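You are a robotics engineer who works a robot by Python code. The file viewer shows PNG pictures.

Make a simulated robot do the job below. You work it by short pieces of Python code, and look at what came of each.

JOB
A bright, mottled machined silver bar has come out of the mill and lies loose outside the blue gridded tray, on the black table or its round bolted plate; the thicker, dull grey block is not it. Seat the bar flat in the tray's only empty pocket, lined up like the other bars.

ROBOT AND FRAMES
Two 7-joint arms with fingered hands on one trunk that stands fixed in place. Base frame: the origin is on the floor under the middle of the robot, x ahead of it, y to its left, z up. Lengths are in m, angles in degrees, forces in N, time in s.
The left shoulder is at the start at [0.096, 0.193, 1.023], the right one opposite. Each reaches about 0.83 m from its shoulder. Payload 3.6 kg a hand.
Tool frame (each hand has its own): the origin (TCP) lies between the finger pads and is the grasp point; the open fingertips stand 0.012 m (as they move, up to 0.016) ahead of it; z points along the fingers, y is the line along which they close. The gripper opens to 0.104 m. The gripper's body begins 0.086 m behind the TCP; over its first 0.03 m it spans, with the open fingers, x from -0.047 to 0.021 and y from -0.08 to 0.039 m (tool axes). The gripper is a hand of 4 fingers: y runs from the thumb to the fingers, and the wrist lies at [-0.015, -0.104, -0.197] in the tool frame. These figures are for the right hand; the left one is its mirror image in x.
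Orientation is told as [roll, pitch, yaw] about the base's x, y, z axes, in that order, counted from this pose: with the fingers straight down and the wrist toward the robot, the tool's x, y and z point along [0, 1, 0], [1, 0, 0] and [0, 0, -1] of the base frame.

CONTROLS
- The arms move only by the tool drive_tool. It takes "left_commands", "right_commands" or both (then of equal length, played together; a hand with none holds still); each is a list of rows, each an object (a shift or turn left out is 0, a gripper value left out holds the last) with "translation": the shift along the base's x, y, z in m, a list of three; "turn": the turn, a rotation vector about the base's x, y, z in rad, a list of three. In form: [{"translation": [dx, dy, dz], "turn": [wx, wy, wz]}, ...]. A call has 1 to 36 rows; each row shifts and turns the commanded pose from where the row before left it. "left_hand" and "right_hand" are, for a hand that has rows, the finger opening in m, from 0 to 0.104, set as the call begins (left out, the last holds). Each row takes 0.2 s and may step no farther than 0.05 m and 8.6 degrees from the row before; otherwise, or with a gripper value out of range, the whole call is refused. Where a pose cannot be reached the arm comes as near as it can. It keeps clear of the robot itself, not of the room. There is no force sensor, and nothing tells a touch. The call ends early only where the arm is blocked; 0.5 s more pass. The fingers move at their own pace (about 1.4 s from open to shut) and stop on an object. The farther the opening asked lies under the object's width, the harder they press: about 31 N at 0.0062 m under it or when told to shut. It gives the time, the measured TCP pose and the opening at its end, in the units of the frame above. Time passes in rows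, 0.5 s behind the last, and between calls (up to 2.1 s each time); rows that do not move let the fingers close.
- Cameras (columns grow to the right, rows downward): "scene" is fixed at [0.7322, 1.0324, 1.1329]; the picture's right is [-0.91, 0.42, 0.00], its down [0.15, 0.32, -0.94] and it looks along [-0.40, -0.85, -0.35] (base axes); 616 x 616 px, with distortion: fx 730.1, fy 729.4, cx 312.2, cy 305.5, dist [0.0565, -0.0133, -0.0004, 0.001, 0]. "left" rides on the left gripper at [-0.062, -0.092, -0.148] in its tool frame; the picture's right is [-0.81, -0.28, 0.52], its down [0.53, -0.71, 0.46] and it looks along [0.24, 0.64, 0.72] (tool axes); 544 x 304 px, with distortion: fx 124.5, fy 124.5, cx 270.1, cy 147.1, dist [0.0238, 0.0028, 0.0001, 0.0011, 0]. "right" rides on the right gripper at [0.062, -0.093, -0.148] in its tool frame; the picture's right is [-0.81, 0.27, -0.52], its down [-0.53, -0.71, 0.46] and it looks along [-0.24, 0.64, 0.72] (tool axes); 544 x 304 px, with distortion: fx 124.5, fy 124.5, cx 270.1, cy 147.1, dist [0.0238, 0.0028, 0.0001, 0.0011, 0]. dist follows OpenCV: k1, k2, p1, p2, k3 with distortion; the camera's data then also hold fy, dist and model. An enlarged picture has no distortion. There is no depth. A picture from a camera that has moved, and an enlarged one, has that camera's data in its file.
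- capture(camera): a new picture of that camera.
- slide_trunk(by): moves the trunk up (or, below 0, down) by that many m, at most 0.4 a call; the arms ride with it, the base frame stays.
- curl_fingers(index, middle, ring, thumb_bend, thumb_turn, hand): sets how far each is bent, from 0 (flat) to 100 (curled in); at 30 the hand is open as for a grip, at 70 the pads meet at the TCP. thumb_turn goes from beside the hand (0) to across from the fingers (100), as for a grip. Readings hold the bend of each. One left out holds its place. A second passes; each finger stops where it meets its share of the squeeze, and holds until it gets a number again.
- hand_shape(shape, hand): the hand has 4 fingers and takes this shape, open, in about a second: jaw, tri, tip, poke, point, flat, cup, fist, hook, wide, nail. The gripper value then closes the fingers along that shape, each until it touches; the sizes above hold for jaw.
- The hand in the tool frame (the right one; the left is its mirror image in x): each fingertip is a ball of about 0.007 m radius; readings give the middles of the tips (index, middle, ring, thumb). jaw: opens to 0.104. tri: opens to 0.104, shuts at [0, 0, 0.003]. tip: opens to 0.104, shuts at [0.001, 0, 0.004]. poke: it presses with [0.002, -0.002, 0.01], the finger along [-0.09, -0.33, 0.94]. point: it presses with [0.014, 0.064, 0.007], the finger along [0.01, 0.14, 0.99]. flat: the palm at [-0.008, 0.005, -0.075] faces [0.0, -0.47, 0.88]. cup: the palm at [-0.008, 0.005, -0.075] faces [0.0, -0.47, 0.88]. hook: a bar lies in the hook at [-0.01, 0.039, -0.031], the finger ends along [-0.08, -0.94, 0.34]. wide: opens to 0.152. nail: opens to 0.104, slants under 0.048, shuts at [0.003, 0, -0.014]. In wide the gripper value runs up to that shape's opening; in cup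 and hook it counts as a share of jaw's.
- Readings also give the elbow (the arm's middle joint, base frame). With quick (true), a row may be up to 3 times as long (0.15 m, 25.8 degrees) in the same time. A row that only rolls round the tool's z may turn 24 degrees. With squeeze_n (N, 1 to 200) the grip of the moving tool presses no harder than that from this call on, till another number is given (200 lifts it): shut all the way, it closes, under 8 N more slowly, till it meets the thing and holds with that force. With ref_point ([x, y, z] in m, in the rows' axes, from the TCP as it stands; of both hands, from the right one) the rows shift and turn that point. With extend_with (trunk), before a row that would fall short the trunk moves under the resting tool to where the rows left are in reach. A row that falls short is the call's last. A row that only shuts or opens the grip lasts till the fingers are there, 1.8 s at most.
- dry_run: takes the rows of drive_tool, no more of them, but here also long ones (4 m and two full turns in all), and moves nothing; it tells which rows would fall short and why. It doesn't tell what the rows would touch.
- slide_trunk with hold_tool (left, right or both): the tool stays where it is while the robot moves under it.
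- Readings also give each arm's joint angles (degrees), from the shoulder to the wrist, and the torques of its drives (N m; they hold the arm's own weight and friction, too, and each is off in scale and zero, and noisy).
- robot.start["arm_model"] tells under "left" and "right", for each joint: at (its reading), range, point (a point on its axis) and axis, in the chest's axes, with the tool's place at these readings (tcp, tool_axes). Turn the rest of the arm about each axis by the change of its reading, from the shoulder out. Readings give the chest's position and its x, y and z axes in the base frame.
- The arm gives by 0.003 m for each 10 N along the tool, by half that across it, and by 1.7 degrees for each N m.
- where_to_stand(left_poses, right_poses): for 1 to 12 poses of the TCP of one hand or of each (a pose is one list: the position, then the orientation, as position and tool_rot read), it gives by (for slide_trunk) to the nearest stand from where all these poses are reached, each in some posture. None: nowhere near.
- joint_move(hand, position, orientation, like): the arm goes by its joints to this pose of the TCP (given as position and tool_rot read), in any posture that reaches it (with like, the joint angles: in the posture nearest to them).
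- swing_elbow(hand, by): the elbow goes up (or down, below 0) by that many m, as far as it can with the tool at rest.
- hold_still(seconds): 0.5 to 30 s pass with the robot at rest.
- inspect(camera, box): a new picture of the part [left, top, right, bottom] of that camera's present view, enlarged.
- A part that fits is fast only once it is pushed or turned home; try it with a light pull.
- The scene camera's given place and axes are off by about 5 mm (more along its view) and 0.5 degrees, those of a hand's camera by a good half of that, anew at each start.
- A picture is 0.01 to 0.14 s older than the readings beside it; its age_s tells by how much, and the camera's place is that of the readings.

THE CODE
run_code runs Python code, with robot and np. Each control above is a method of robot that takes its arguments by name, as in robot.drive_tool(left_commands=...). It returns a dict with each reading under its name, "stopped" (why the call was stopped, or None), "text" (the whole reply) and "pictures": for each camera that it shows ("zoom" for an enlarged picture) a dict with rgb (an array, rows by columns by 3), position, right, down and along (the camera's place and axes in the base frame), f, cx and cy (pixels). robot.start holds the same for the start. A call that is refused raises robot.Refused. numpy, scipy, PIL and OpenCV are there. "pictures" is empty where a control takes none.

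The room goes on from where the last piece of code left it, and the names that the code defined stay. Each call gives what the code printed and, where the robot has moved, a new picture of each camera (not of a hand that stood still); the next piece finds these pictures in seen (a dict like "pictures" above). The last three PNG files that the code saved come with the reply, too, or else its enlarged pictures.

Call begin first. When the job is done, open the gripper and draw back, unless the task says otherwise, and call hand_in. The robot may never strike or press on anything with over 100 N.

Request:
begin()

```text
The code runs in /workdir/runs/start0.
clock: 0.0
left_position: [0.331, 0.4389, 0.9978]
left_tool_rot: [-0.1, 0.0, 0.0]
left_opening: 0.1036
left_shape: jaw
left_bend: [30.0, 30.0, 30.0, 30.0, 97.0]
left_fingertips: [[-0.0063, 0.0577, 0.0033], [0.0111, 0.0594, 0.0045], [0.0274, 0.0598, -0.0003], [0.0002, -0.0589, 0.0019]]
left_joint angles: [17.0, 71.2, 77.1, 122.9, 91.5, -111.3, 15.6]
left_joint torques: [1.43, 12.57, 4.68, 0.27, -0.07, 0.53, 0.02]
left_elbow: [0.0766, 0.495, 0.9523]
right_position: [0.52, 0.0082, 0.9842]
right_tool_rot: [-0.1, -0.1, 0.0]
right_opening: 0.1035
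right_shape: jaw
right_bend: [30.0, 30.0, 30.0, 30.0, 97.0]
right_fingertips: [[0.0063, 0.0581, 0.0023], [-0.011, 0.059, 0.0042], [-0.0277, 0.0581, 0.0001], [0.0001, -0.0589, 0.0019]]
right_joint angles: [126.4, 16.7, -59.0, 107.8, 58.3, -115.2, 73.9]
right_joint torques: [15.47, 0.27, 7.71, -0.71, -0.52, 0.41, 0.11]
right_elbow: [0.4036, -0.2607, 1.0352]
trunk travel left (down, up): [-0.25, 0.286]
chest position: [0.08, -0.0013, 1.0344]
chest axes: [[0.8012, -0.0002, -0.5984], [0.0002, 1.0, 0.0], [0.5984, -0.0001, 0.8012]]
at 0 s; pictures: scene, right, left
```

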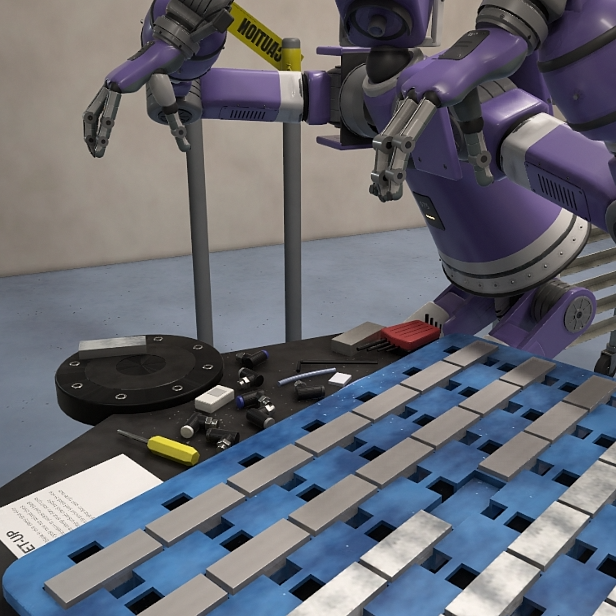

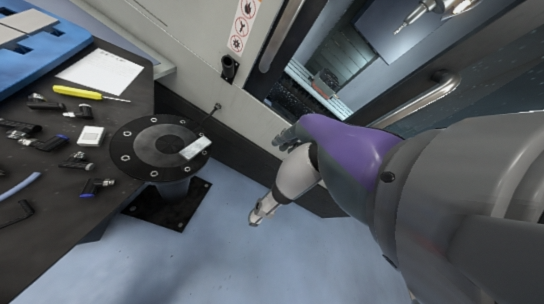

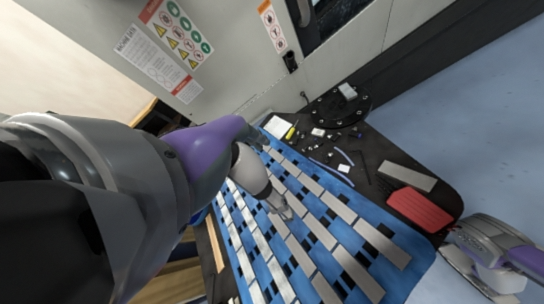

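```python
import json
s=robot.start
for k,v in s.items():
    if k not in('pictures','text'): print(k,v)
for c,p in s['pictures'].items():
    print(c,{k:(v if k!='rgb' else v.shape) for k,v in p.items()})
from PIL import Image
def save(p,name,scale=1):
    im=Image.fromarray(np.asarray(p['rgb']).astype(np.uint8))
    if scale!=1: im=im.resize((int(im.width*scale),int(im.height*scale)),Image.LANCZOS)
    im.save(name)
z1=robot.inspect(camera='scene',box=[40,290,240,440])
z2=robot.inspect(camera='scene',box=[360,400,600,600])
z3=robot.inspect(camera='right',box=[100,100,240,200])
for z in (z1,z2,z3): print({k:(v if k!='rgb' else v.shape) for k,v in z['pictures']['zoom'].items()})
```

```text
stopped None
clock 0.0
left_position [0.331, 0.4389, 0.9978]
left_tool_rot [-0.1, 0.0, 0.0]
left_opening 0.1036
left_shape jaw
left_bend [30.0, 30.0, 30.0, 30.0, 97.0]
left_fingertips [[-0.0063, 0.0577, 0.0033], [0.0111, 0.0594, 0.0045], [0.0274, 0.0598, -0.0003], [0.0002, -0.0589, 0.0019]]
left_joint angles [17.0, 71.2, 77.1, 122.9, 91.5, -111.3, 15.6]
left_joint torques [1.43, 12.57, 4.68, 0.27, -0.07, 0.53, 0.02]
left_elbow [0.0766, 0.495, 0.9523]
right_position [0.52, 0.0082, 0.9842]
right_tool_rot [-0.1, -0.1, 0.0]
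right_opening 0.1035
right_shape jaw
right_bend [30.0, 30.0, 30.0, 30.0, 97.0]
right_fingertips [[0.0063, 0.0581, 0.0023], [-0.011, 0.059, 0.0042], [-0.0277, 0.0581, 0.0001], [0.0001, -0.0589, 0.0019]]
right_joint angles [126.4, 16.7, -59.0, 107.8, 58.3, -115.2, 73.9]
right_joint torques [15.47, 0.27, 7.71, -0.71, -0.52, 0.41, 0.11]
right_elbow [0.4036, -0.2607, 1.0352]
trunk travel left (down, up) [-0.25, 0.286]
chest position [0.08, -0.0013, 1.0344]
chest axes [[0.8012, -0.0002, -0.5984], [0.0002, 1.0, 0.0], [0.5984, -0.0001, 0.8012]]
arm_model {'left': {'at': [17.02, 71.21, 77.07, 122.9, 91.55, -111.33, 15.6], 'range': [[-66.0, 170.0], [-23.0, 147.0], [-147.0, 147.0], [2.0, 144.0], [-164.0, 164.0], [-115.0, 115.0], [-172.0, 172.0]], 'point': [[0.02, 0.1246, 0.0], [0.02, 0.1926, 0.0], [0.0288, 0.2812, -0.0288], [0.0478, 0.4971, -0.0685], [0.0401, 0.5022, 0.0278], [0.0209, 0.4531, 0.2164], [0.0737, 0.4531, 0.201]], 'axis': [[0.0, -1.0, 0.0], [0.9562, 0.0, 0.2927], [-0.0943, -0.9467, 0.308], [0.994, -0.0721, 0.0828], [0.0984, 0.2506, -0.9631], [-0.0755, -0.9631, -0.2583], [-0.9601, 0.0002, 0.2797]], 'slides': [False, False, False, False, False, False, False], 'tcp': [0.2226, 0.4381, 0.1208], 'tool_axes': [[0.0002, 1.0, 0.0001], [0.8012, -0.0003, 0.5984], [0.5984, -0.0001, -0.8012]]}, 'right': {'at': [126.38, 16.68, -59.01, 107.83, 58.28, -115.17, 73.86], 'range': [[-66.0, 170.0], [-23.0, 147.0], [-147.0, 147.0], [2.0, 144.0], [-164.0, 164.0], [-115.0, 115.0], [-172.0, 172.0]], 'point': [[0.02, -0.1246, 0.0], [0.02, -0.1926, 0.0], [0.0922, -0.2195, 0.0532], [0.2575, -0.2582, 0.1936], [0.2468, -0.1787, 0.2475], [0.1806, -0.0084, 0.3179], [0.2334, -0.0084, 0.3027]], 'axis': [[0.0, -1.0, 0.0], [0.5931, 0.0, -0.8051], [0.7713, -0.287, 0.5681], [-0.6274, -0.4932, 0.6026], [-0.3382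, 0.8697, 0.3596], [0.2667, -0.2779, 0.9229], [0.9607, -0.0005, -0.2778]], 'slides': [False, False, False, False, False, False, False], 'tcp': [0.3825, 0.0065, 0.2228], 'tool_axes': [[0.0004, 1.0, -0.0003], [0.8, -0.0001, 0.6001], [0.6001, -0.0005, -0.8]]}}
scene {'position': array([0.7322, 1.0324, 1.1329]), 'right': array([-0.9064,  0.4223,  0.    ]), 'down': array([ 0.147 ,  0.3155, -0.9375]), 'along': array([-0.3959, -0.8498, -0.3481]), 'f': 730.1, 'cx': 312.2, 'cy': 305.5, 'fy': 729.4, 'dist': array([ 0.0565, -0.0133, -0.0004,  0.001 ,  0.    ]), 'model': 'radial', 'age_s': 0.084, 'rgb': (616, 616, 3)}
right {'position': array([0.4259, 0.0696, 1.1329]), 'right': array([ 0.2738, -0.8107,  0.5175]), 'down': array([-0.7112, -0.5329, -0.4585]), 'along': array([ 0.6475, -0.2425, -0.7225]), 'f': 124.5, 'cx': 270.1, 'cy': 147.1, 'fy': 124.5, 'dist': array([0.0238, 0.0028, 0.0001, 0.0011, 0.    ]), 'model': 'radial', 'age_s': 0.031, 'rgb': (304, 544, 3)}
left {'position': array([0.2376, 0.3765, 1.1475]), 'right': array([-0.2742, -0.8109, -0.517 ]), 'down': array([-0.7131,  0.5322, -0.4563]), 'along': array([ 0.6452,  0.2436, -0.7242]), 'f': 124.5, 'cx': 270.1, 'cy': 147.1, 'fy': 124.5, 'dist': array([0.0238, 0.0028, 0.0001, 0.0011, 0.    ]), 'model': 'radial', 'age_s': 0.014, 'rgb': (304, 544, 3)}
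{'position': array([0.7322, 1.0324, 1.1329]), 'right': array([-0.9064,  0.4223,  0.    ]), 'down': array([ 0.147 ,  0.3155, -0.9375]), 'along': array([-0.3959, -0.8498, -0.3481]), 'f': 2266.2, 'cx': 839.5, 'cy': 123.4, 'age_s': 0.084, 'rgb': (616, 616, 3)}
{'position': array([0.7322, 1.0324, 1.1329]), 'right': array([-0.9064,  0.4223,  0.    ]), 'down': array([ 0.147 ,  0.3155, -0.9375]), 'along': array([-0.3959, -0.8498, -0.3481]), 'f': 1893.2, 'cx': -122.7, 'cy': -192.0, 'age_s': 0.084, 'rgb': (616, 616, 3)}
{'position': array([0.4259, 0.0696, 1.1329]), 'right': array([ 0.2738, -0.8107,  0.5175]), 'down': array([-0.7112, -0.5329, -0.4585]), 'along': array([ 0.6475, -0.2425, -0.7225]), 'f': 384.4, 'cx': 569.4, 'cy': 144.5, 'age_s': 0.031, 'rgb': (307, 544, 3)}
at 0 s; pictures: 002_zoom.png, 003_zoom.png, 004_zoom.png
```

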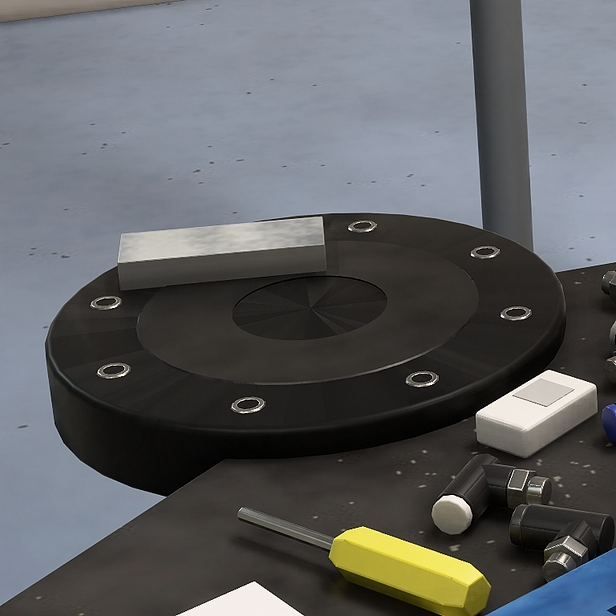

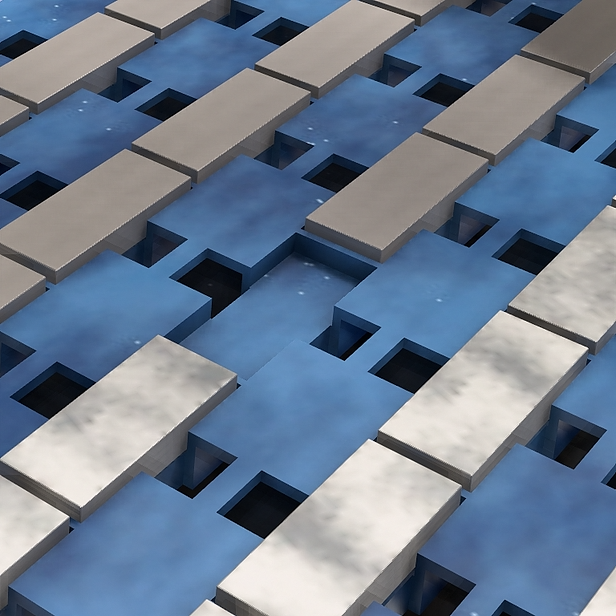

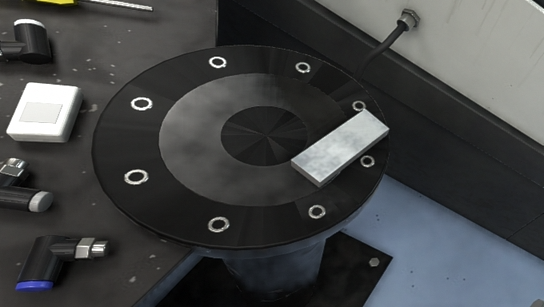

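```python
import cv2
from scipy.spatial.transform import Rotation as Rot
np.set_printoptions(precision=4,suppress=True,linewidth=150)
def ray(p,u,v):
    f=p['f'];fy=p.get('fy',f)
    if 'dist' in p and p['dist'] is not None:
        K=np.array([[f,0,p['cx']],[0,fy,p['cy']],[0,0,1]])
        x,y=cv2.undistortPoints(np.array([[[u,v]]],float),K,np.array(p['dist'],float))[0,0]
    else: x,y=(u-p['cx'])/f,(v-p['cy'])/fy
    d=np.array(p['right'])*x+np.array(p['down'])*y+np.array(p['along'])
    return np.array(p['position'],float),d/np.linalg.norm(d)
def onz(p,u,v,z):
    o,d=ray(p,u,v);return o+d*(z-o[2])/d[2]
def tri(*obs):
    A=np.zeros((3,3));b=np.zeros(3);rs=[]
    for p,u,v in obs:
        o,d=ray(p,u,v);M=np.eye(3)-np.outer(d,d);A+=M;b+=M@o;rs.append((o,M))
    X=np.linalg.solve(A,b)
    return X,[round(float(np.linalg.norm(M@(X-o))),4) for o,M in rs]
def proj(p,X):
    X=np.atleast_2d(X)-np.array(p['position'])
    c=np.stack([X@p['right'],X@p['down'],X@p['along']],1)
    f=p['f'];fy=p.get('fy',f)
    K=np.array([[f,0,p['cx']],[0,fy,p['cy']],[0,0,1]])
    d=np.array(p['dist'],float) if 'dist' in p else np.zeros(5)
    return cv2.projectPoints(c,np.zeros(3),np.zeros(3),K,d)[0][:,0]
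Z1,Z2,Z3=[z['pictures']['zoom'] for z in (z1,z2,z3)]
for a,b in [((120,233),(389,129)),((323,216),(320,181)),((325,245),(292,160)),((118,262),(366,109))]:
    print(tri((Z1,*a),(Z3,*b)))
z4=robot.inspect(camera='left',box=[200,110,400,304])
z5=robot.inspect(camera='left',box=[300,70,400,140])
z6=robot.inspect(camera='scene',box=[410,460,530,560])
```

```text
(array([0.638 , 0.1312, 0.7667]), [0.0003, 0.0003])
(array([0.559 , 0.1472, 0.7666]), [0.0007, 0.0007])
(array([0.5644, 0.1755, 0.7655]), [0.0004, 0.0004])
(array([0.6437, 0.1602, 0.7666]), [0.0004, 0.0004])
at 0 s; pictures: 005_zoom.png, 006_zoom.png, 007_zoom.png
```

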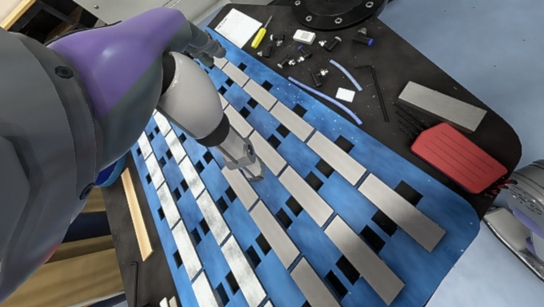

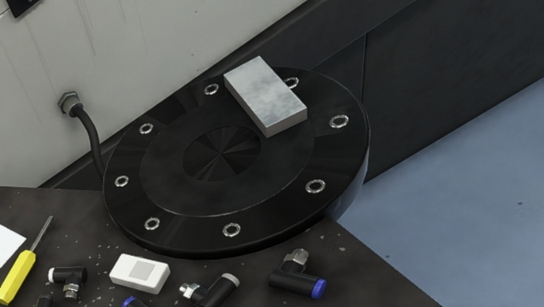

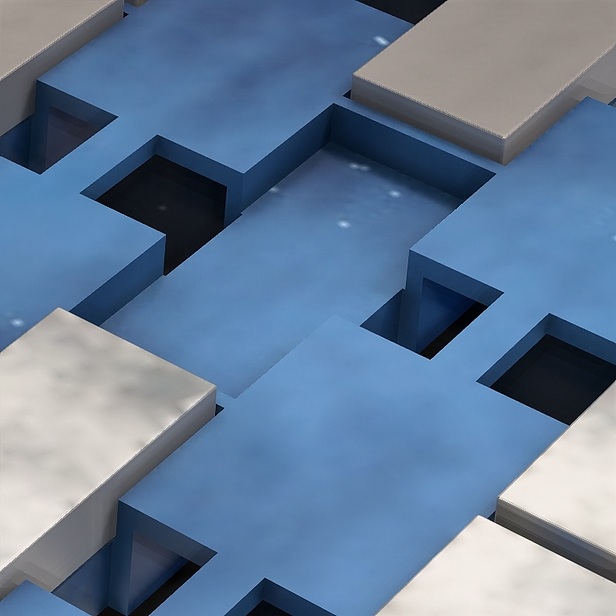

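```python
Z4,Z5,Z6=[z['pictures']['zoom'] for z in (z4,z5,z6)]
for a,b,c in [((120,233),(389,129),(258,56)),((323,216),(320,181),(306,108)),((325,245),(292,160),(267,128)),((118,262),(366,109),(223,74))]:
    print(tri((Z1,*a),(Z3,*b),(Z5,*c)))
S=robot.start['pictures']['scene']
z7=robot.inspect(camera='scene',box=[410,300,616,450])
for z in (0.74,0.76,0.78):
    print(z,[onz(Z6,*uv,z) for uv in [(334,103),(496,174),(243,174),(165,235),(410,249),(336,316)]])
```

```text
(array([0.6383, 0.1318, 0.767 ]), [0.0001, 0.0009, 0.0009])
(array([0.5594, 0.1476, 0.767 ]), [0.001, 0.0007, 0.0009])
(array([0.5648, 0.1757, 0.766 ]), [0.0008, 0.0004, 0.0009])
(array([0.644 , 0.1604, 0.7672]), [0.0008, 0.0005, 0.001])
0.74 [array([0.3355, 0.5498, 0.74  ]), array([0.323 , 0.5809, 0.74  ]), array([0.3645, 0.5616, 0.74  ]), array([0.3879, 0.5713, 0.74  ]), array([0.3514, 0.5929, 0.74  ]), array([0.3749, 0.6031, 0.74  ])]
0.76 [array([0.3557, 0.5743, 0.76  ]), array([0.3438, 0.6039, 0.76  ]), array([0.3832, 0.5856, 0.76  ]), array([0.4054, 0.5948, 0.76  ]), array([0.3708, 0.6152, 0.76  ]), array([0.3931, 0.625 , 0.76  ])]
0.78 [array([0.3759, 0.5989, 0.78  ]), array([0.3647, 0.6269, 0.78  ]), array([0.4019, 0.6096, 0.78  ]), array([0.423 , 0.6182, 0.78  ]), array([0.3902, 0.6376, 0.78  ]), array([0.4113, 0.6468, 0.78  ])]
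at 0 s; pictures: 008_zoom.png
```

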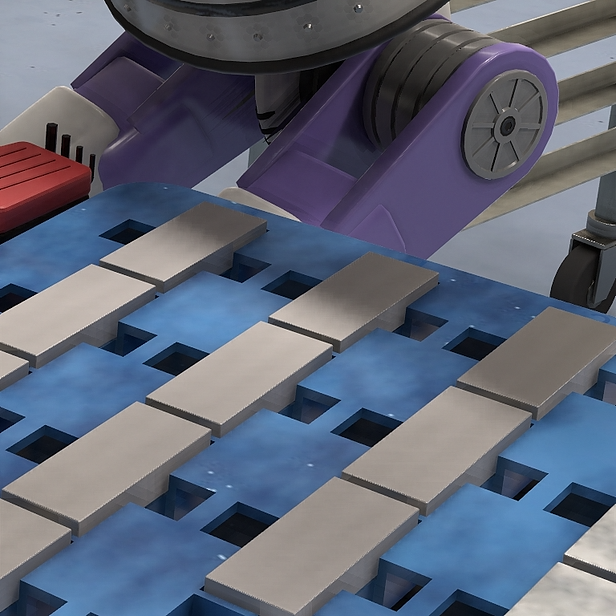

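```python
Z7=z7['pictures']['zoom']
# bar corners nearest robot in first two rows
for a,b in [((200,202),(445,231)),((266,221),(430,252)),((367,252),(405,284)),((438,272),(388,305))]:
    print(tri((Z7,*a),(Z4,*b)))
for ya,yb in [(79,112),(-101,-68)]:
    for poses in ([[0.601,0.1535,0.765,0,0,ya]],[[0.39,0.605,0.765,0,0,yb]],[[0.601,0.1535,0.765,0,0,ya],[0.601,0.1535,0.86,0,0,ya],[0.39,0.605,0.765,0,0,yb],[0.39,0.605,0.86,0,0,yb]]):
        r=robot.where_to_stand(left_poses=poses);print(poses,r['text'])
```

```text
(array([0.179 , 0.3361, 0.7647]), [0.0027, 0.0027])
(array([0.1664, 0.3629, 0.7641]), [0.0035, 0.0035])
(array([0.1488, 0.4048, 0.7634]), [0.0033, 0.0033])
(array([0.1374, 0.4327, 0.7638]), [0.0035, 0.0035])
[[0.601, 0.1535, 0.765, 0, 0, 79]] by: -0.1
[[0.39, 0.605, 0.765, 0, 0, 112]] by: 0.0
[[0.601, 0.1535, 0.765, 0, 0, 79], [0.601, 0.1535, 0.86, 0, 0, 79], [0.39, 0.605, 0.765, 0, 0, 112], [0.39, 0.605, 0.86, 0, 0, 112]] by: -0.1
[[0.601, 0.1535, 0.765, 0, 0, -101]] by: -0.2
[[0.39, 0.605, 0.765, 0, 0, -68]] by: -0.1
[[0.601, 0.1535, 0.765, 0, 0, -101], [0.601, 0.1535, 0.86, 0, 0, -101], [0.39, 0.605, 0.765, 0, 0, -68], [0.39, 0.605, 0.86, 0, 0, -68]] by: None
at 0 s; pictures: scene
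```

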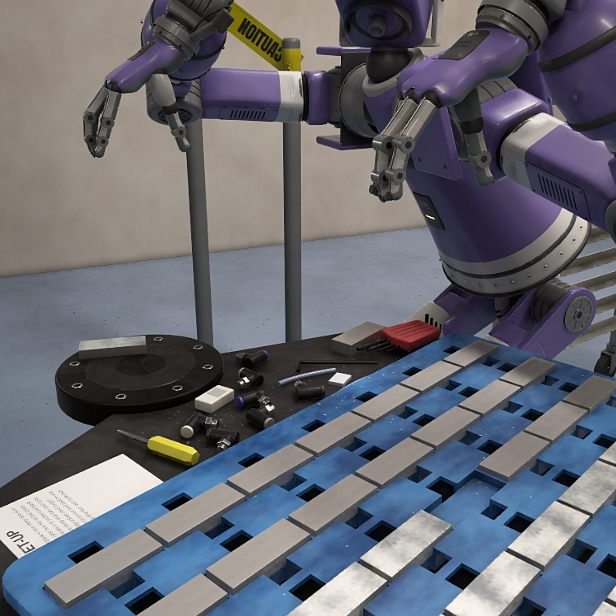

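```python
R0=np.array([[0,1,0],[1,0,0],[0,0,-1.]]).T
def Rof(rpy): return Rot.from_euler('xyz',rpy,degrees=True).as_matrix()@R0
last=robot.start
def show(r,h='left'):
    print('t',r.get('clock'),'stopped',r['stopped'],'|',h,r[h+'_position'],r[h+'_tool_rot'],'open',r[h+'_opening'],'\n  q',r[h+'_joint angles'],'elbow',r[h+'_elbow'],'\n  tq',r[h+'_joint torques'],'\n  tips',r[h+'_fingertips'],r[h+'_bend'])
def rows_to(h,pos,rpy,step=0.03,ang=6,frm=None):
    p0=np.array(last[h+'_position']) if frm is None else np.array(frm[0]);Ra=Rof(last[h+'_tool_rot'] if frm is None else frm[1])
    d=np.array(pos)-p0;w=Rot.from_matrix(Rof(rpy)@Ra.T).as_rotvec()
    n=int(max(1,np.ceil(np.linalg.norm(d)/step),np.ceil(np.degrees(np.linalg.norm(w))/ang)))
    return [{'translation':(d/n).tolist(),'turn':(w/n).tolist()} for _ in range(n)]
def drive(h,rows,**kw):
    global last
    r=robot.drive_tool(**{h+'_commands':rows},**kw);last=r;show(r,h);return r
def goto(h,pos,rpy,step=0.03,ang=6,**kw): return drive(h,rows_to(h,pos,rpy,step,ang),**kw)
rows=rows_to('right',[0.46,-0.22,1.02],[0,0,0])
print(robot.dry_run(right_commands=rows)['text'])
r=drive('right',rows)
print(r['text'])
```

```text
every row is in reach
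right fingertips at the last pose, as now bent (base frame): [[0.518, -0.216, 1.017], [0.519, -0.233, 1.016], [0.519, -0.25, 1.02], [0.401, -0.222, 1.018]]
t 2.2 stopped None | right [0.4602, -0.2211, 1.0198] [-0.1, -0.1, 0.0] open 0.1037 
  q [140.3, 64.8, -63.8, 125.9, 84.8, -99.5, 58.4] elbow [0.2466, -0.4615, 1.0745] 
  tq [10.53, -1.84, 6.88, -2.99, -0.57, 0.5, 0.15] 
  tips [[0.0063, 0.0581, 0.0023], [-0.011, 0.059, 0.0042], [-0.0277, 0.0581, 0.0001], [0.0001, -0.0589, 0.0019]] [30.0, 30.0, 30.0, 30.0, 97.0]
clock: 2.2
left_position: [0.3312, 0.439, 0.9976]
left_tool_rot: [-0.1, 0.0, 0.0]
left_opening: 0.1036
left_shape: jaw
left_bend: [30.0, 30.0, 30.0, 30.0, 97.0]
left_fingertips: [[-0.0063, 0.0577, 0.0033], [0.0111, 0.0594, 0.0045], [0.0274, 0.0598, -0.0003], [0.0002, -0.0589, 0.0019]]
left_joint angles: [17.1, 70.7, 76.5, 123.2, 91.1, -111.1, 15.4]
left_joint torques: [1.66, 13.08, 4.76, 0.23, -0.13, 0.47, 0.01]
left_elbow: [0.078, 0.4964, 0.9511]
right_position: [0.4602, -0.2211, 1.0198]
right_tool_rot: [-0.1, -0.1, 0.0]
right_opening: 0.1037
right_shape: jaw
right_bend: [30.0, 30.0, 30.0, 30.0, 97.0]
right_fingertips: [[0.0063, 0.0581, 0.0023], [-0.011, 0.059, 0.0042], [-0.0277, 0.0581, 0.0001], [0.0001, -0.0589, 0.0019]]
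right_joint angles: [140.3, 64.8, -63.8, 125.9, 84.8, -99.5, 58.4]
right_joint torques: [10.53, -1.84, 6.88, -2.99, -0.57, 0.5, 0.15]
right_elbow: [0.2466, -0.4615, 1.0745]
right joints allow a turn about the tool's z of: [50.0, -160.0]
trunk travel left (down, up): [-0.25, 0.286]
chest position: [0.0785, 0.0006, 1.0379]
chest axes: [[0.8029, -0.0002, -0.5961], [0.0001, 1.0, -0.0002], [0.5961, 0.0001, 0.8029]]
at 2 s; pictures: scene, right
```

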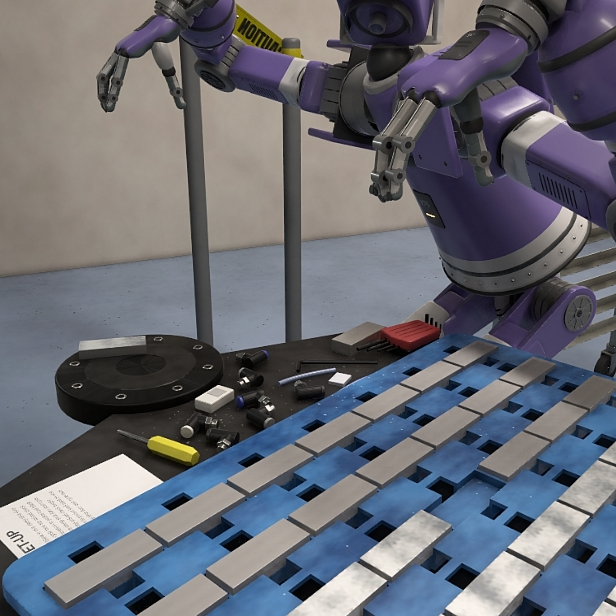

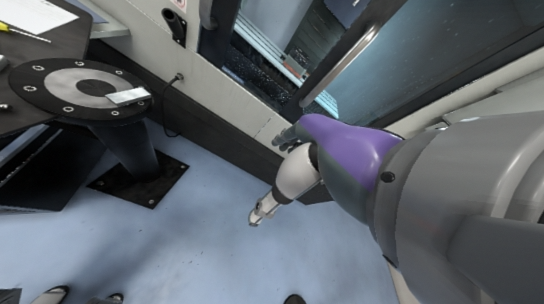

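```python
rows=rows_to('left',[0.39,0.605,0.88],[0,0,112],0.05,8)
print(len(rows),robot.dry_run(left_commands=rows)['text'])
rows2=rows+[{'translation':[0,0,-0.115]}]
print(robot.dry_run(left_commands=rows2)['text'])
rows=rows_to('left',[0.60,0.1535,0.88],[0,0,79],0.05,8)
print(len(rows),robot.dry_run(left_commands=rows)['text'])
rows2=rows+[{'translation':[0,0,-0.115]}]
print(robot.dry_run(left_commands=rows2)['text'])
```

```text
15 every row is in reach
left fingertips at the last pose, as now bent (base frame): [[0.373, 0.661, 0.878], [0.357, 0.655, 0.877], [0.341, 0.65, 0.881], [0.411, 0.55, 0.879]]
every row is in reach
left fingertips at the last pose, as now bent (base frame): [[0.373, 0.661, 0.763], [0.357, 0.655, 0.762], [0.341, 0.65, 0.766], [0.411, 0.55, 0.764]]
10 left hand would fall short: row 9, 10 (row 9: joint 2, 6 at its end (1 is at the shoulder); short by 0.008 m and 1.0 degrees; another posture of the arm reaches the last pose; with extend_with the robot looks for a place from which the rows are in reach)
left fingertips at the last pose, as now bent (base frame): [[0.617, 0.208, 0.877], [0.6, 0.212, 0.876], [0.584, 0.216, 0.88], [0.588, 0.094, 0.878]]
left hand would fall short: row 9, 10, 11 (row 9: joint 2, 6 at its end (1 is at the shoulder); short by 0.008 m and 1.0 degrees; another posture of the arm reaches the last pose; with extend_with the robot looks for a place from which the rows are in reach)
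left fingertips at the last pose, as now bent (base frame): [[0.617, 0.208, 0.762], [0.6, 0.212, 0.761], [0.584, 0.216, 0.765], [0.588, 0.094, 0.763]]
at 2 s; pictures: scene
```

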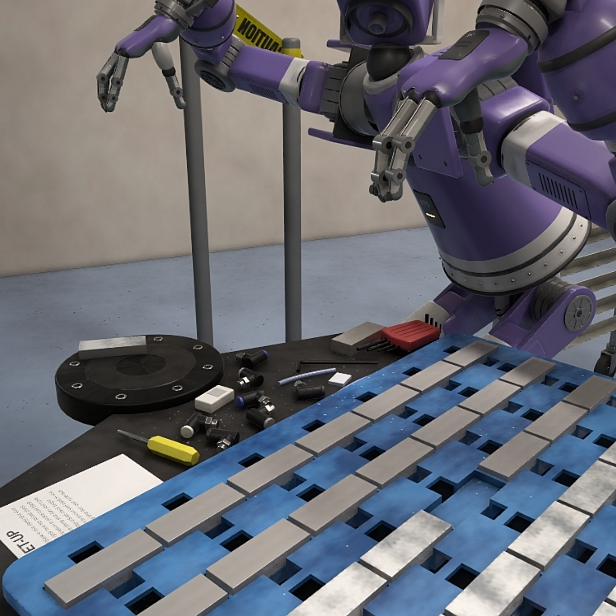

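```python
r=goto('left',[0.39,0.605,0.88],[0,0,112],0.04,7)
print(r['text'])
```

```text
t 6.1 stopped None | left [0.3904, 0.6047, 0.8798] [0.1, 0.4, 112.3] open 0.1036 
  q [-7.4, 91.4, 53.2, 94.7, 56.7, -113.9, 108.0] elbow [0.1291, 0.5023, 1.0338] 
  tq [4.08, 10.79, 7.24, 0.41, -0.57, -0.26, -0.01] 
  tips [[-0.0063, 0.0577, 0.0033], [0.0111, 0.0594, 0.0045], [0.0274, 0.0598, -0.0003], [0.0002, -0.0589, 0.0019]] [30.0, 30.0, 30.0, 30.0, 97.0]
clock: 6.1
left_position: [0.3904, 0.6047, 0.8798]
left_tool_rot: [0.1, 0.4, 112.3]
left_opening: 0.1036
left_shape: jaw
left_bend: [30.0, 30.0, 30.0, 30.0, 97.0]
left_fingertips: [[-0.0063, 0.0577, 0.0033], [0.0111, 0.0594, 0.0045], [0.0274, 0.0598, -0.0003], [0.0002, -0.0589, 0.0019]]
left_joint angles: [-7.4, 91.4, 53.2, 94.7, 56.7, -113.9, 108.0]
left_joint torques: [4.08, 10.79, 7.24, 0.41, -0.57, -0.26, -0.01]
left_elbow: [0.1291, 0.5023, 1.0338]
right_position: [0.4604, -0.2211, 1.0199]
right_tool_rot: [-0.1, -0.1, 0.0]
right_opening: 0.1037
right_shape: jaw
right_bend: [30.0, 30.0, 30.0, 30.0, 97.0]
right_fingertips: [[0.0063, 0.0581, 0.0023], [-0.011, 0.059, 0.0042], [-0.0277, 0.0581, 0.0001], [0.0001, -0.0589, 0.0019]]
right_joint angles: [143.0, 64.9, -66.0, 125.6, 85.7, -99.1, 58.5]
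right_joint torques: [10.02, -1.7, 7.1, -2.9, -0.47, 0.55, 0.08]
right_elbow: [0.2448, -0.4628, 1.0775]
left joints allow a turn about the tool's z of: [190.0, -90.0]
trunk travel left (down, up): [-0.25, 0.286]
chest position: [0.0797, 0.0009, 1.0349]
chest axes: [[0.8014, 0.0, -0.5982], [0.0, 1.0, 0.0], [0.5982, 0.0, 0.8014]]
at 6 s; pictures: scene, left
```

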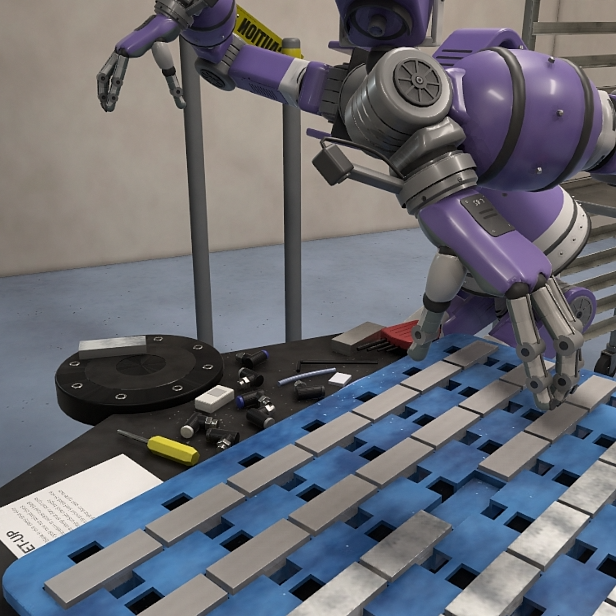

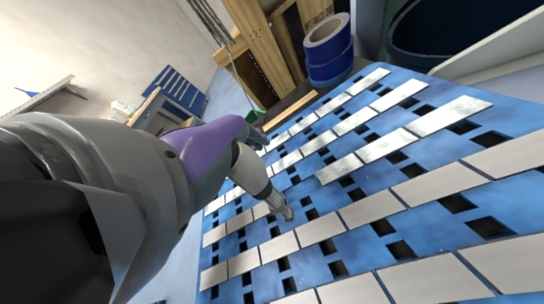

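```python
def zoom(cam,box): return robot.inspect(camera=cam,box=[int(b) for b in box])['pictures']['zoom']
LA=seen['left']
A1=zoom('left',[250,155,360,217])
r=goto('left',[0.35,0.60,0.83],[0,0,112],0.03,7)
L=robot.capture(camera='left')['pictures']['left']
c=proj(L,[0.39,0.605,0.76])[0];print(c)
A2=zoom('left',[c[0]-60,c[1]-34,c[0]+60,c[1]+34])
save(A1,'a1.png',2);save(A2,'a2.png',2)
```

```text
t 7.1 stopped None | left [0.3497, 0.5988, 0.8313] [0.1, -0.2, 111.7] open 0.1036 
  q [-8.1, 80.6, 51.9, 104.7, 50.0, -113.9, 108.8] elbow [0.0885, 0.5019, 0.9896] 
  tq [2.72, 11.04, 7.58, 1.02, -0.62, -0.21, 0.02] 
  tips [[-0.0063, 0.0577, 0.0033], [0.0111, 0.0594, 0.0045], [0.0274, 0.0598, -0.0003], [0.0002, -0.0589, 0.0019]] [30.0, 30.0, 30.0, 30.0, 97.0]
[311.4493 178.0247]
at 7 s; pictures: scene, left, a1.png, a2.png
```

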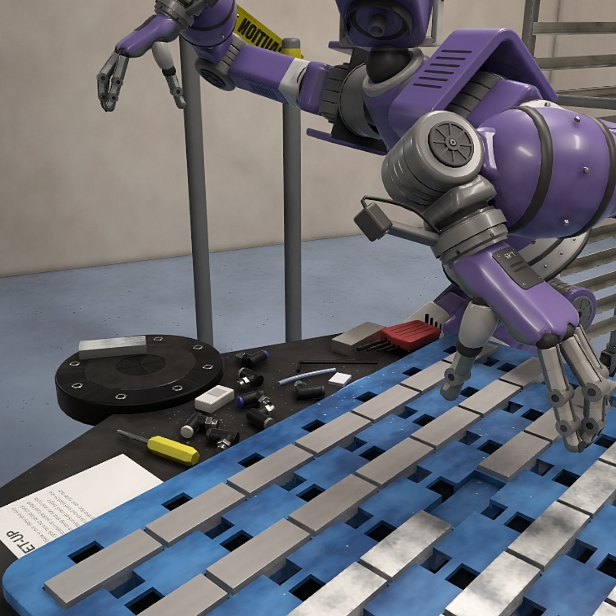

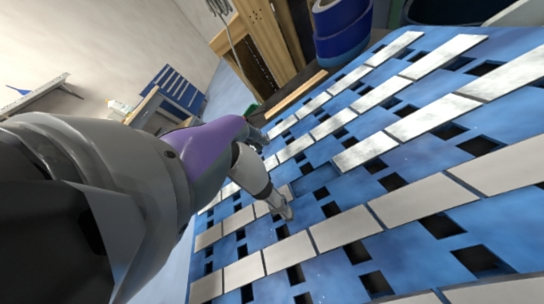

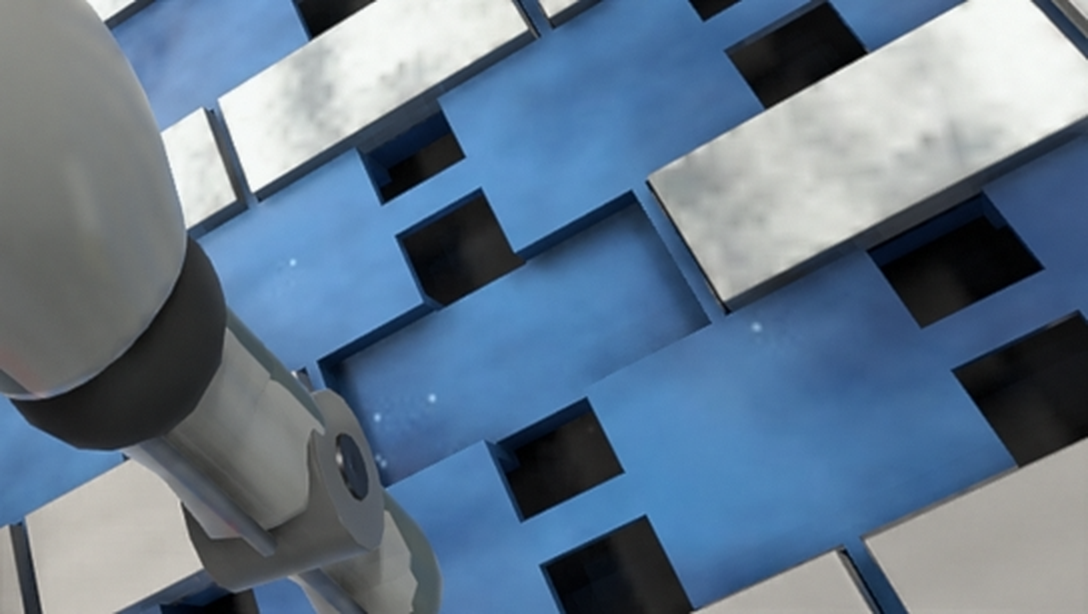

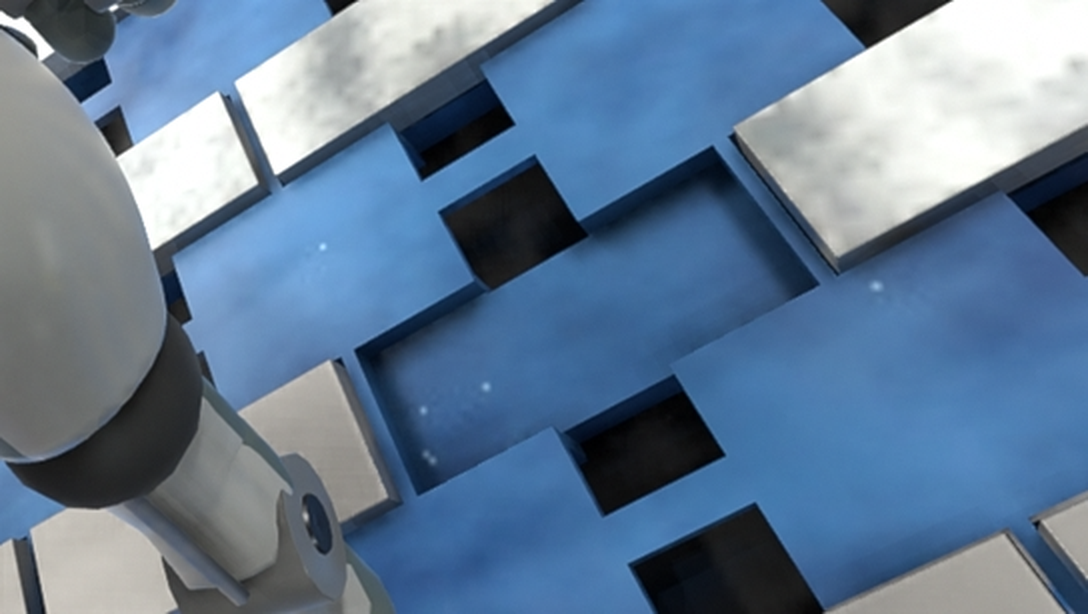

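```python
def h2(p,uv,s=2): return (p,(uv[0]+.5)/s-.5,(uv[1]+.5)/s-.5)
pts={'FL':((317,361),(355,349),(496,174)),'FR':((632,190),(713,146),None),'NR':((711,322),(820,285),None),'NL':(None,(419,495),(334,103)),
'fnLi':((426,301),(478,281),(410,249)),'fnRi':((514,253),(579,221),(336,316)),'fnRo':((481,187),(535,155),(429,359)),'fnLo':((395,236),(439,212),(503,292)),
'nnLi':((484,440),(554,427),(243,174)),'nnRi':((583,389),(669,364),(165,235)),'nnRo':((625,471),(725,455),(80,193)),'nnLo':((522,521),(604,516),(158,135))}
for k,(a,b,c) in pts.items():
    o=[]
    if a:o.append(h2(A1,a))
    if b:o.append(h2(A2,b))
    t=tri(*o) if len(o)==2 else None
    if c:o.append((Z6,*c))
    print(k,t,tri(*o))
```

```text
FL (array([0.3524, 0.5985, 0.771 ]), [0.0005, 0.0005]) (array([0.3453, 0.6024, 0.7583]), [0.0008, 0.002, 0.0025])
FR (array([0.4239, 0.6303, 0.766 ]), [0.0004, 0.0004]) (array([0.4239, 0.6303, 0.766 ]), [0.0004, 0.0004])
NR (array([0.4356, 0.6022, 0.7659]), [0.0004, 0.0004]) (array([0.4356, 0.6022, 0.7659]), [0.0004, 0.0004])
NL None (array([0.3577, 0.5736, 0.7592]), [0.0023, 0.0023])
fnLi (array([0.377 , 0.6107, 0.7663]), [0.0006, 0.0006]) (array([0.3728, 0.6138, 0.7585]), [0.0007, 0.0022, 0.0029])
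fnRi (array([0.3985, 0.6186, 0.7692]), [0.0005, 0.0005]) (array([0.3944, 0.6229, 0.7583]), [0.0008, 0.0021, 0.0025])
fnRo (array([0.391 , 0.6351, 0.7658]), [0.0005, 0.0005]) (array([0.3877, 0.6387, 0.7585]), [0.0006, 0.0018, 0.0023])
fnLo (array([0.3707, 0.6255, 0.768 ]), [0.0005, 0.0005]) (array([0.3658, 0.6297, 0.7584]), [0.0007, 0.002, 0.0024])
nnLi (array([0.3895, 0.5813, 0.7699]), [0.0004, 0.0004]) (array([0.3849, 0.5839, 0.7587]), [0.0007, 0.002, 0.0025])
nnRi (array([0.4102, 0.5905, 0.7691]), [0.0003, 0.0003]) (array([0.407 , 0.5932, 0.759 ]), [0.0007, 0.0018, 0.0022])
nnRo (array([0.416 , 0.5756, 0.7668]), [0.0003, 0.0003]) (array([0.4135, 0.5773, 0.7594]), [0.0007, 0.0017, 0.0023])
nnLo (array([0.3959, 0.5666, 0.7693]), [0.0003, 0.0003]) (array([0.3919, 0.5684, 0.7593]), [0.0008, 0.0019, 0.0026])
at 7 s; pictures: none, as the robot has not moved
```

```python
def settle(s=1.0,h='left'):
    global last
    last=robot.hold_still(seconds=s);show(last,h);return last
views=[]
def view(X,w=130,name=None):
    L=robot.capture(camera='left')['pictures']['left']
    c=proj(L,X)[0];hh=w*304/544
    p=zoom('left',[c[0]-w/2,c[1]-hh/2,c[0]+w/2,c[1]+hh/2])
    p=dict(p);p['tcp']=np.array(last['left_position']);p['rot']=list(last['left_tool_rot'])
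    if name: save(p,name,2)
    return p
PC=np.array([0.39,0.603,0.76])
settle()
views.append(view(PC,130))
for pos,rpy in [([0.36,0.56,0.85],[0,0,60]),([0.38,0.54,0.85],[0,0,0]),([0.40,0.56,0.85],[0,0,-40])]:
    print(robot.dry_run(left_commands=rows_to('left',pos,rpy))['text'])
goto('left',[0.37,0.56,0.85],[0,0,60]);settle()
views.append(view(PC,130,'v1.png'))
goto('left',[0.37,0.555,0.85],[0,0,0]);settle()
views.append(view(PC,130,'v2.png'))
```

```text
t 8.1 stopped None | left [0.3499, 0.5989, 0.8311] [0.1, -0.2, 111.7] open 0.1036 
  q [-8.1, 80.7, 51.8, 104.6, 50.0, -113.8, 108.8] elbow [0.0885, 0.5019, 0.9896] 
  tq [3.19, 10.77, 7.89, 1.16, -0.63, -0.29, 0.02] 
  tips [[-0.0063, 0.0577, 0.0033], [0.0111, 0.0594, 0.0045], [0.0274, 0.0598, -0.0003], [0.0002, -0.0589, 0.0019]] [30.0, 30.0, 30.0, 30.0, 97.0]
every row is in reach
left fingertips at the last pose, as now bent (base frame): [[0.394, 0.608, 0.847], [0.379, 0.618, 0.846], [0.365, 0.627, 0.85], [0.33, 0.51, 0.848]]
every row is in reach
left fingertips at the last pose, as now bent (base frame): [[0.438, 0.535, 0.847], [0.439, 0.552, 0.846], [0.44, 0.569, 0.85], [0.321, 0.541, 0.848]]
every row is in reach
left fingertips at the last pose, as now bent (base frame): [[0.44, 0.519, 0.846], [0.451, 0.531, 0.845], [0.463, 0.544, 0.849], [0.354, 0.599, 0.847]]
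t 10.2 stopped None | left [0.371, 0.5608, 0.85] [-0.1, -0.3, 60.1] open 0.1036 
  q [-11.4, 67.1, 65.8, 119.5, 49.4, -94.1, 61.2] elbow [0.0312, 0.4902, 0.9486] 
  tq [1.95, 8.76, 7.9, 1.66, -0.53, 0.29, 0.03] 
  tips [[-0.0063, 0.0577, 0.0033], [0.0111, 0.0594, 0.0045], [0.0274, 0.0598, -0.0003], [0.0002, -0.0589, 0.0019]] [30.0, 30.0, 30.0, 30.0, 97.0]
t 11.2 stopped None | left [0.3709, 0.561, 0.85] [-0.2, -0.4, 60.0] open 0.1036 
  q [-11.3, 67.0, 65.8, 119.5, 49.3, -94.1, 61.4] elbow [0.0317, 0.4904, 0.9468] 
  tq [1.23, 9.42, 7.77, 1.73, -0.6, 0.23, 0.04] 
  tips [[-0.0063, 0.0577, 0.0033], [0.0111, 0.0594, 0.0045], [0.0274, 0.0598, -0.0003], [0.0002, -0.0589, 0.0019]] [30.0, 30.0, 30.0, 30.0, 97.0]
t 13.8 stopped None | left [0.3685, 0.5563, 0.8487] [0.1, -0.1, 0.0] open 0.1036 
  q [-7.7, 61.7, 71.1, 104.3, 83.2, -79.9, -12.8] elbow [0.0159, 0.4807, 0.9269] 
  tq [1.04, 11.4, 7.61, 2.03, 0.39, 0.41, -0.01] 
  tips [[-0.0063, 0.0577, 0.0033], [0.0111, 0.0594, 0.0045], [0.0274, 0.0598, -0.0003], [0.0002, -0.0589, 0.0019]] [30.0, 30.0, 30.0, 30.0, 97.0]
t 14.8 stopped None | left [0.3684, 0.5563, 0.8489] [0.0, 0.0, 0.1] open 0.1036 
  q [-7.7, 61.7, 71.1, 104.3, 83.1, -80.0, -12.6] elbow [0.0139, 0.4804, 0.9259] 
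  tq [0.72, 10.56, 7.7, 2.09, 0.27, 0.48, 0.01] 
  tips [[-0.0063, 0.0577, 0.0033], [0.0111, 0.0594, 0.0045], [0.0274, 0.0598, -0.0003], [0.0002, -0.0589, 0.0019]] [30.0, 30.0, 30.0, 30.0, 97.0]
at 15 s; pictures: scene, left, v1.png, v2.png
```

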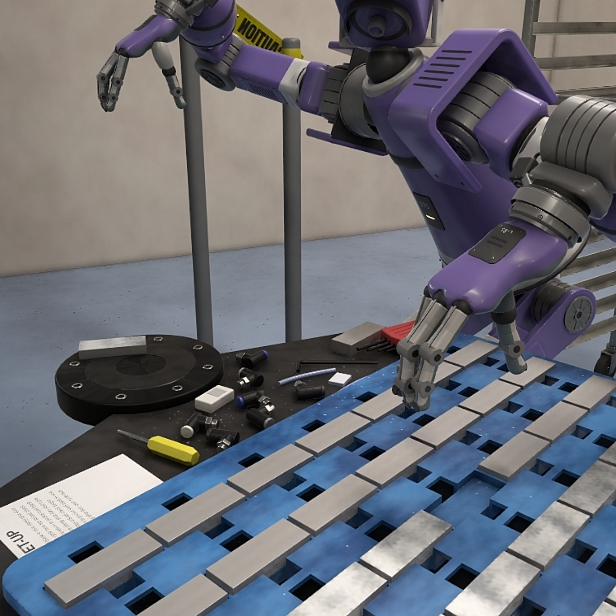

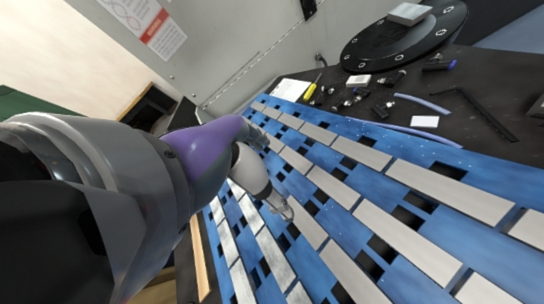

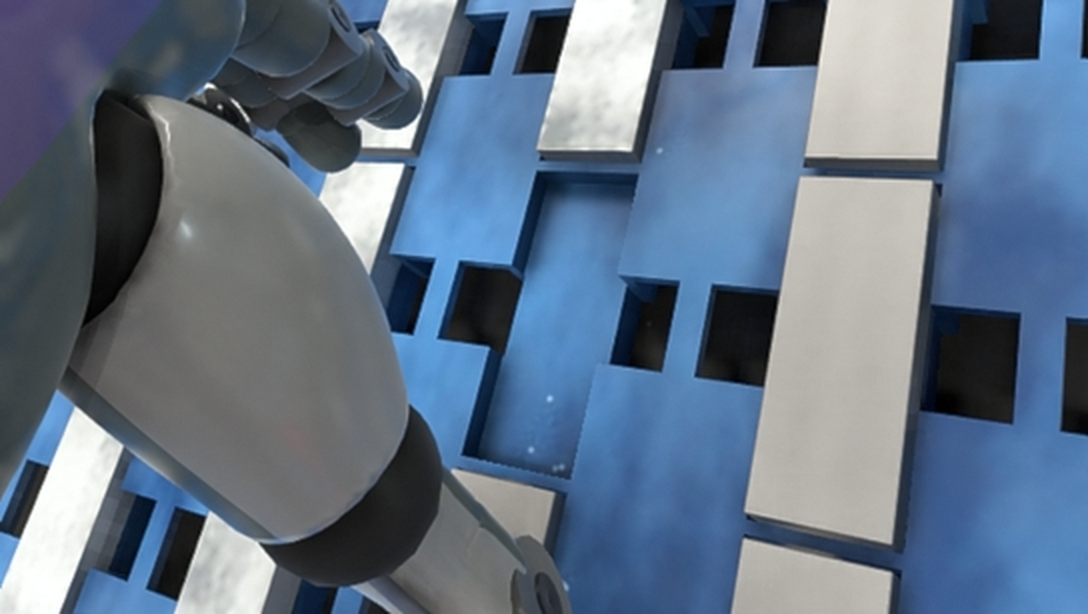

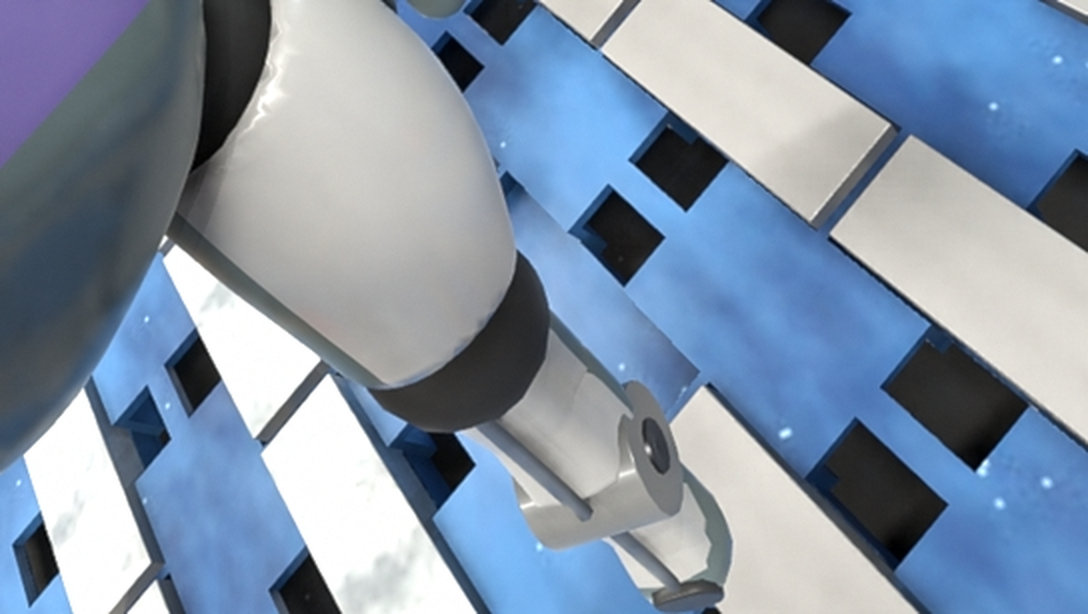

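```python
goto('left',[0.38,0.63,0.85],[0,0,0]);settle(0.5)
views.append(view(PC,130,'v3.png'))
goto('left',[0.41,0.64,0.87],[0,0,-35]);settle(0.5)
views.append(view(PC,130,'v4.png'))
save(views[0],'v0.png',2)
```

```text
t 15.7 stopped None | left [0.3787, 0.6297, 0.8528] [-0.2, 0.0, 0.2] open 0.1036 
  q [-7.5, 69.8, 69.9, 83.3, 88.5, -77.7, -26.0] elbow [0.0437, 0.4947, 0.956] 
  tq [1.43, 11.5, 7.46, 2.56, 0.37, 0.51, 0.04] 
  tips [[-0.0063, 0.0577, 0.0033], [0.0111, 0.0594, 0.0045], [0.0274, 0.0598, -0.0003], [0.0002, -0.0589, 0.0019]] [30.0, 30.0, 30.0, 30.0, 97.0]
t 16.2 stopped None | left [0.3786, 0.6292, 0.8526] [-0.1, 0.0, 0.1] open 0.1036 
  q [-7.6, 69.6, 69.9, 83.7, 88.3, -77.6, -25.8] elbow [0.0437, 0.4947, 0.956] 
  tq [1.31, 11.74, 7.73, 2.61, 0.39, 0.47, 0.04] 
  tips [[-0.0063, 0.0577, 0.0033], [0.0111, 0.0594, 0.0045], [0.0274, 0.0598, -0.0003], [0.0002, -0.0589, 0.0019]] [30.0, 30.0, 30.0, 30.0, 97.0]
t 17.8 stopped None | left [0.4114, 0.6409, 0.8681] [0.1, -0.2, -34.9] open 0.1036 
  q [-7.8, 92.8, 51.9, 47.1, 122.5, -86.8, -74.8] elbow [0.1341, 0.5019, 1.0351] 
  tq [3.74, 12.67, 5.97, 1.1, 0.81, 0.03, 0.03] 
  tips [[-0.0063, 0.0577, 0.0033], [0.0111, 0.0594, 0.0045], [0.0274, 0.0598, -0.0003], [0.0002, -0.0589, 0.0019]] [30.0, 30.0, 30.0, 30.0, 97.0]
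t 18.3 stopped None | left [0.4115, 0.6409, 0.868] [0.0, 0.0, -34.8] open 0.1036 
  q [-7.8, 92.7, 52.0, 47.4, 122.2, -86.7, -74.5] elbow [0.1341, 0.5019, 1.0351] 
  tq [4.13, 12.44, 6.47, 0.99, 0.7, 0.06, 0.05] 
  tips [[-0.0063, 0.0577, 0.0033], [0.0111, 0.0594, 0.0045], [0.0274, 0.0598, -0.0003], [0.0002, -0.0589, 0.0019]] [30.0, 30.0, 30.0, 30.0, 97.0]
at 18 s; pictures: scene, left, v3.png, v4.png, v0.png
```

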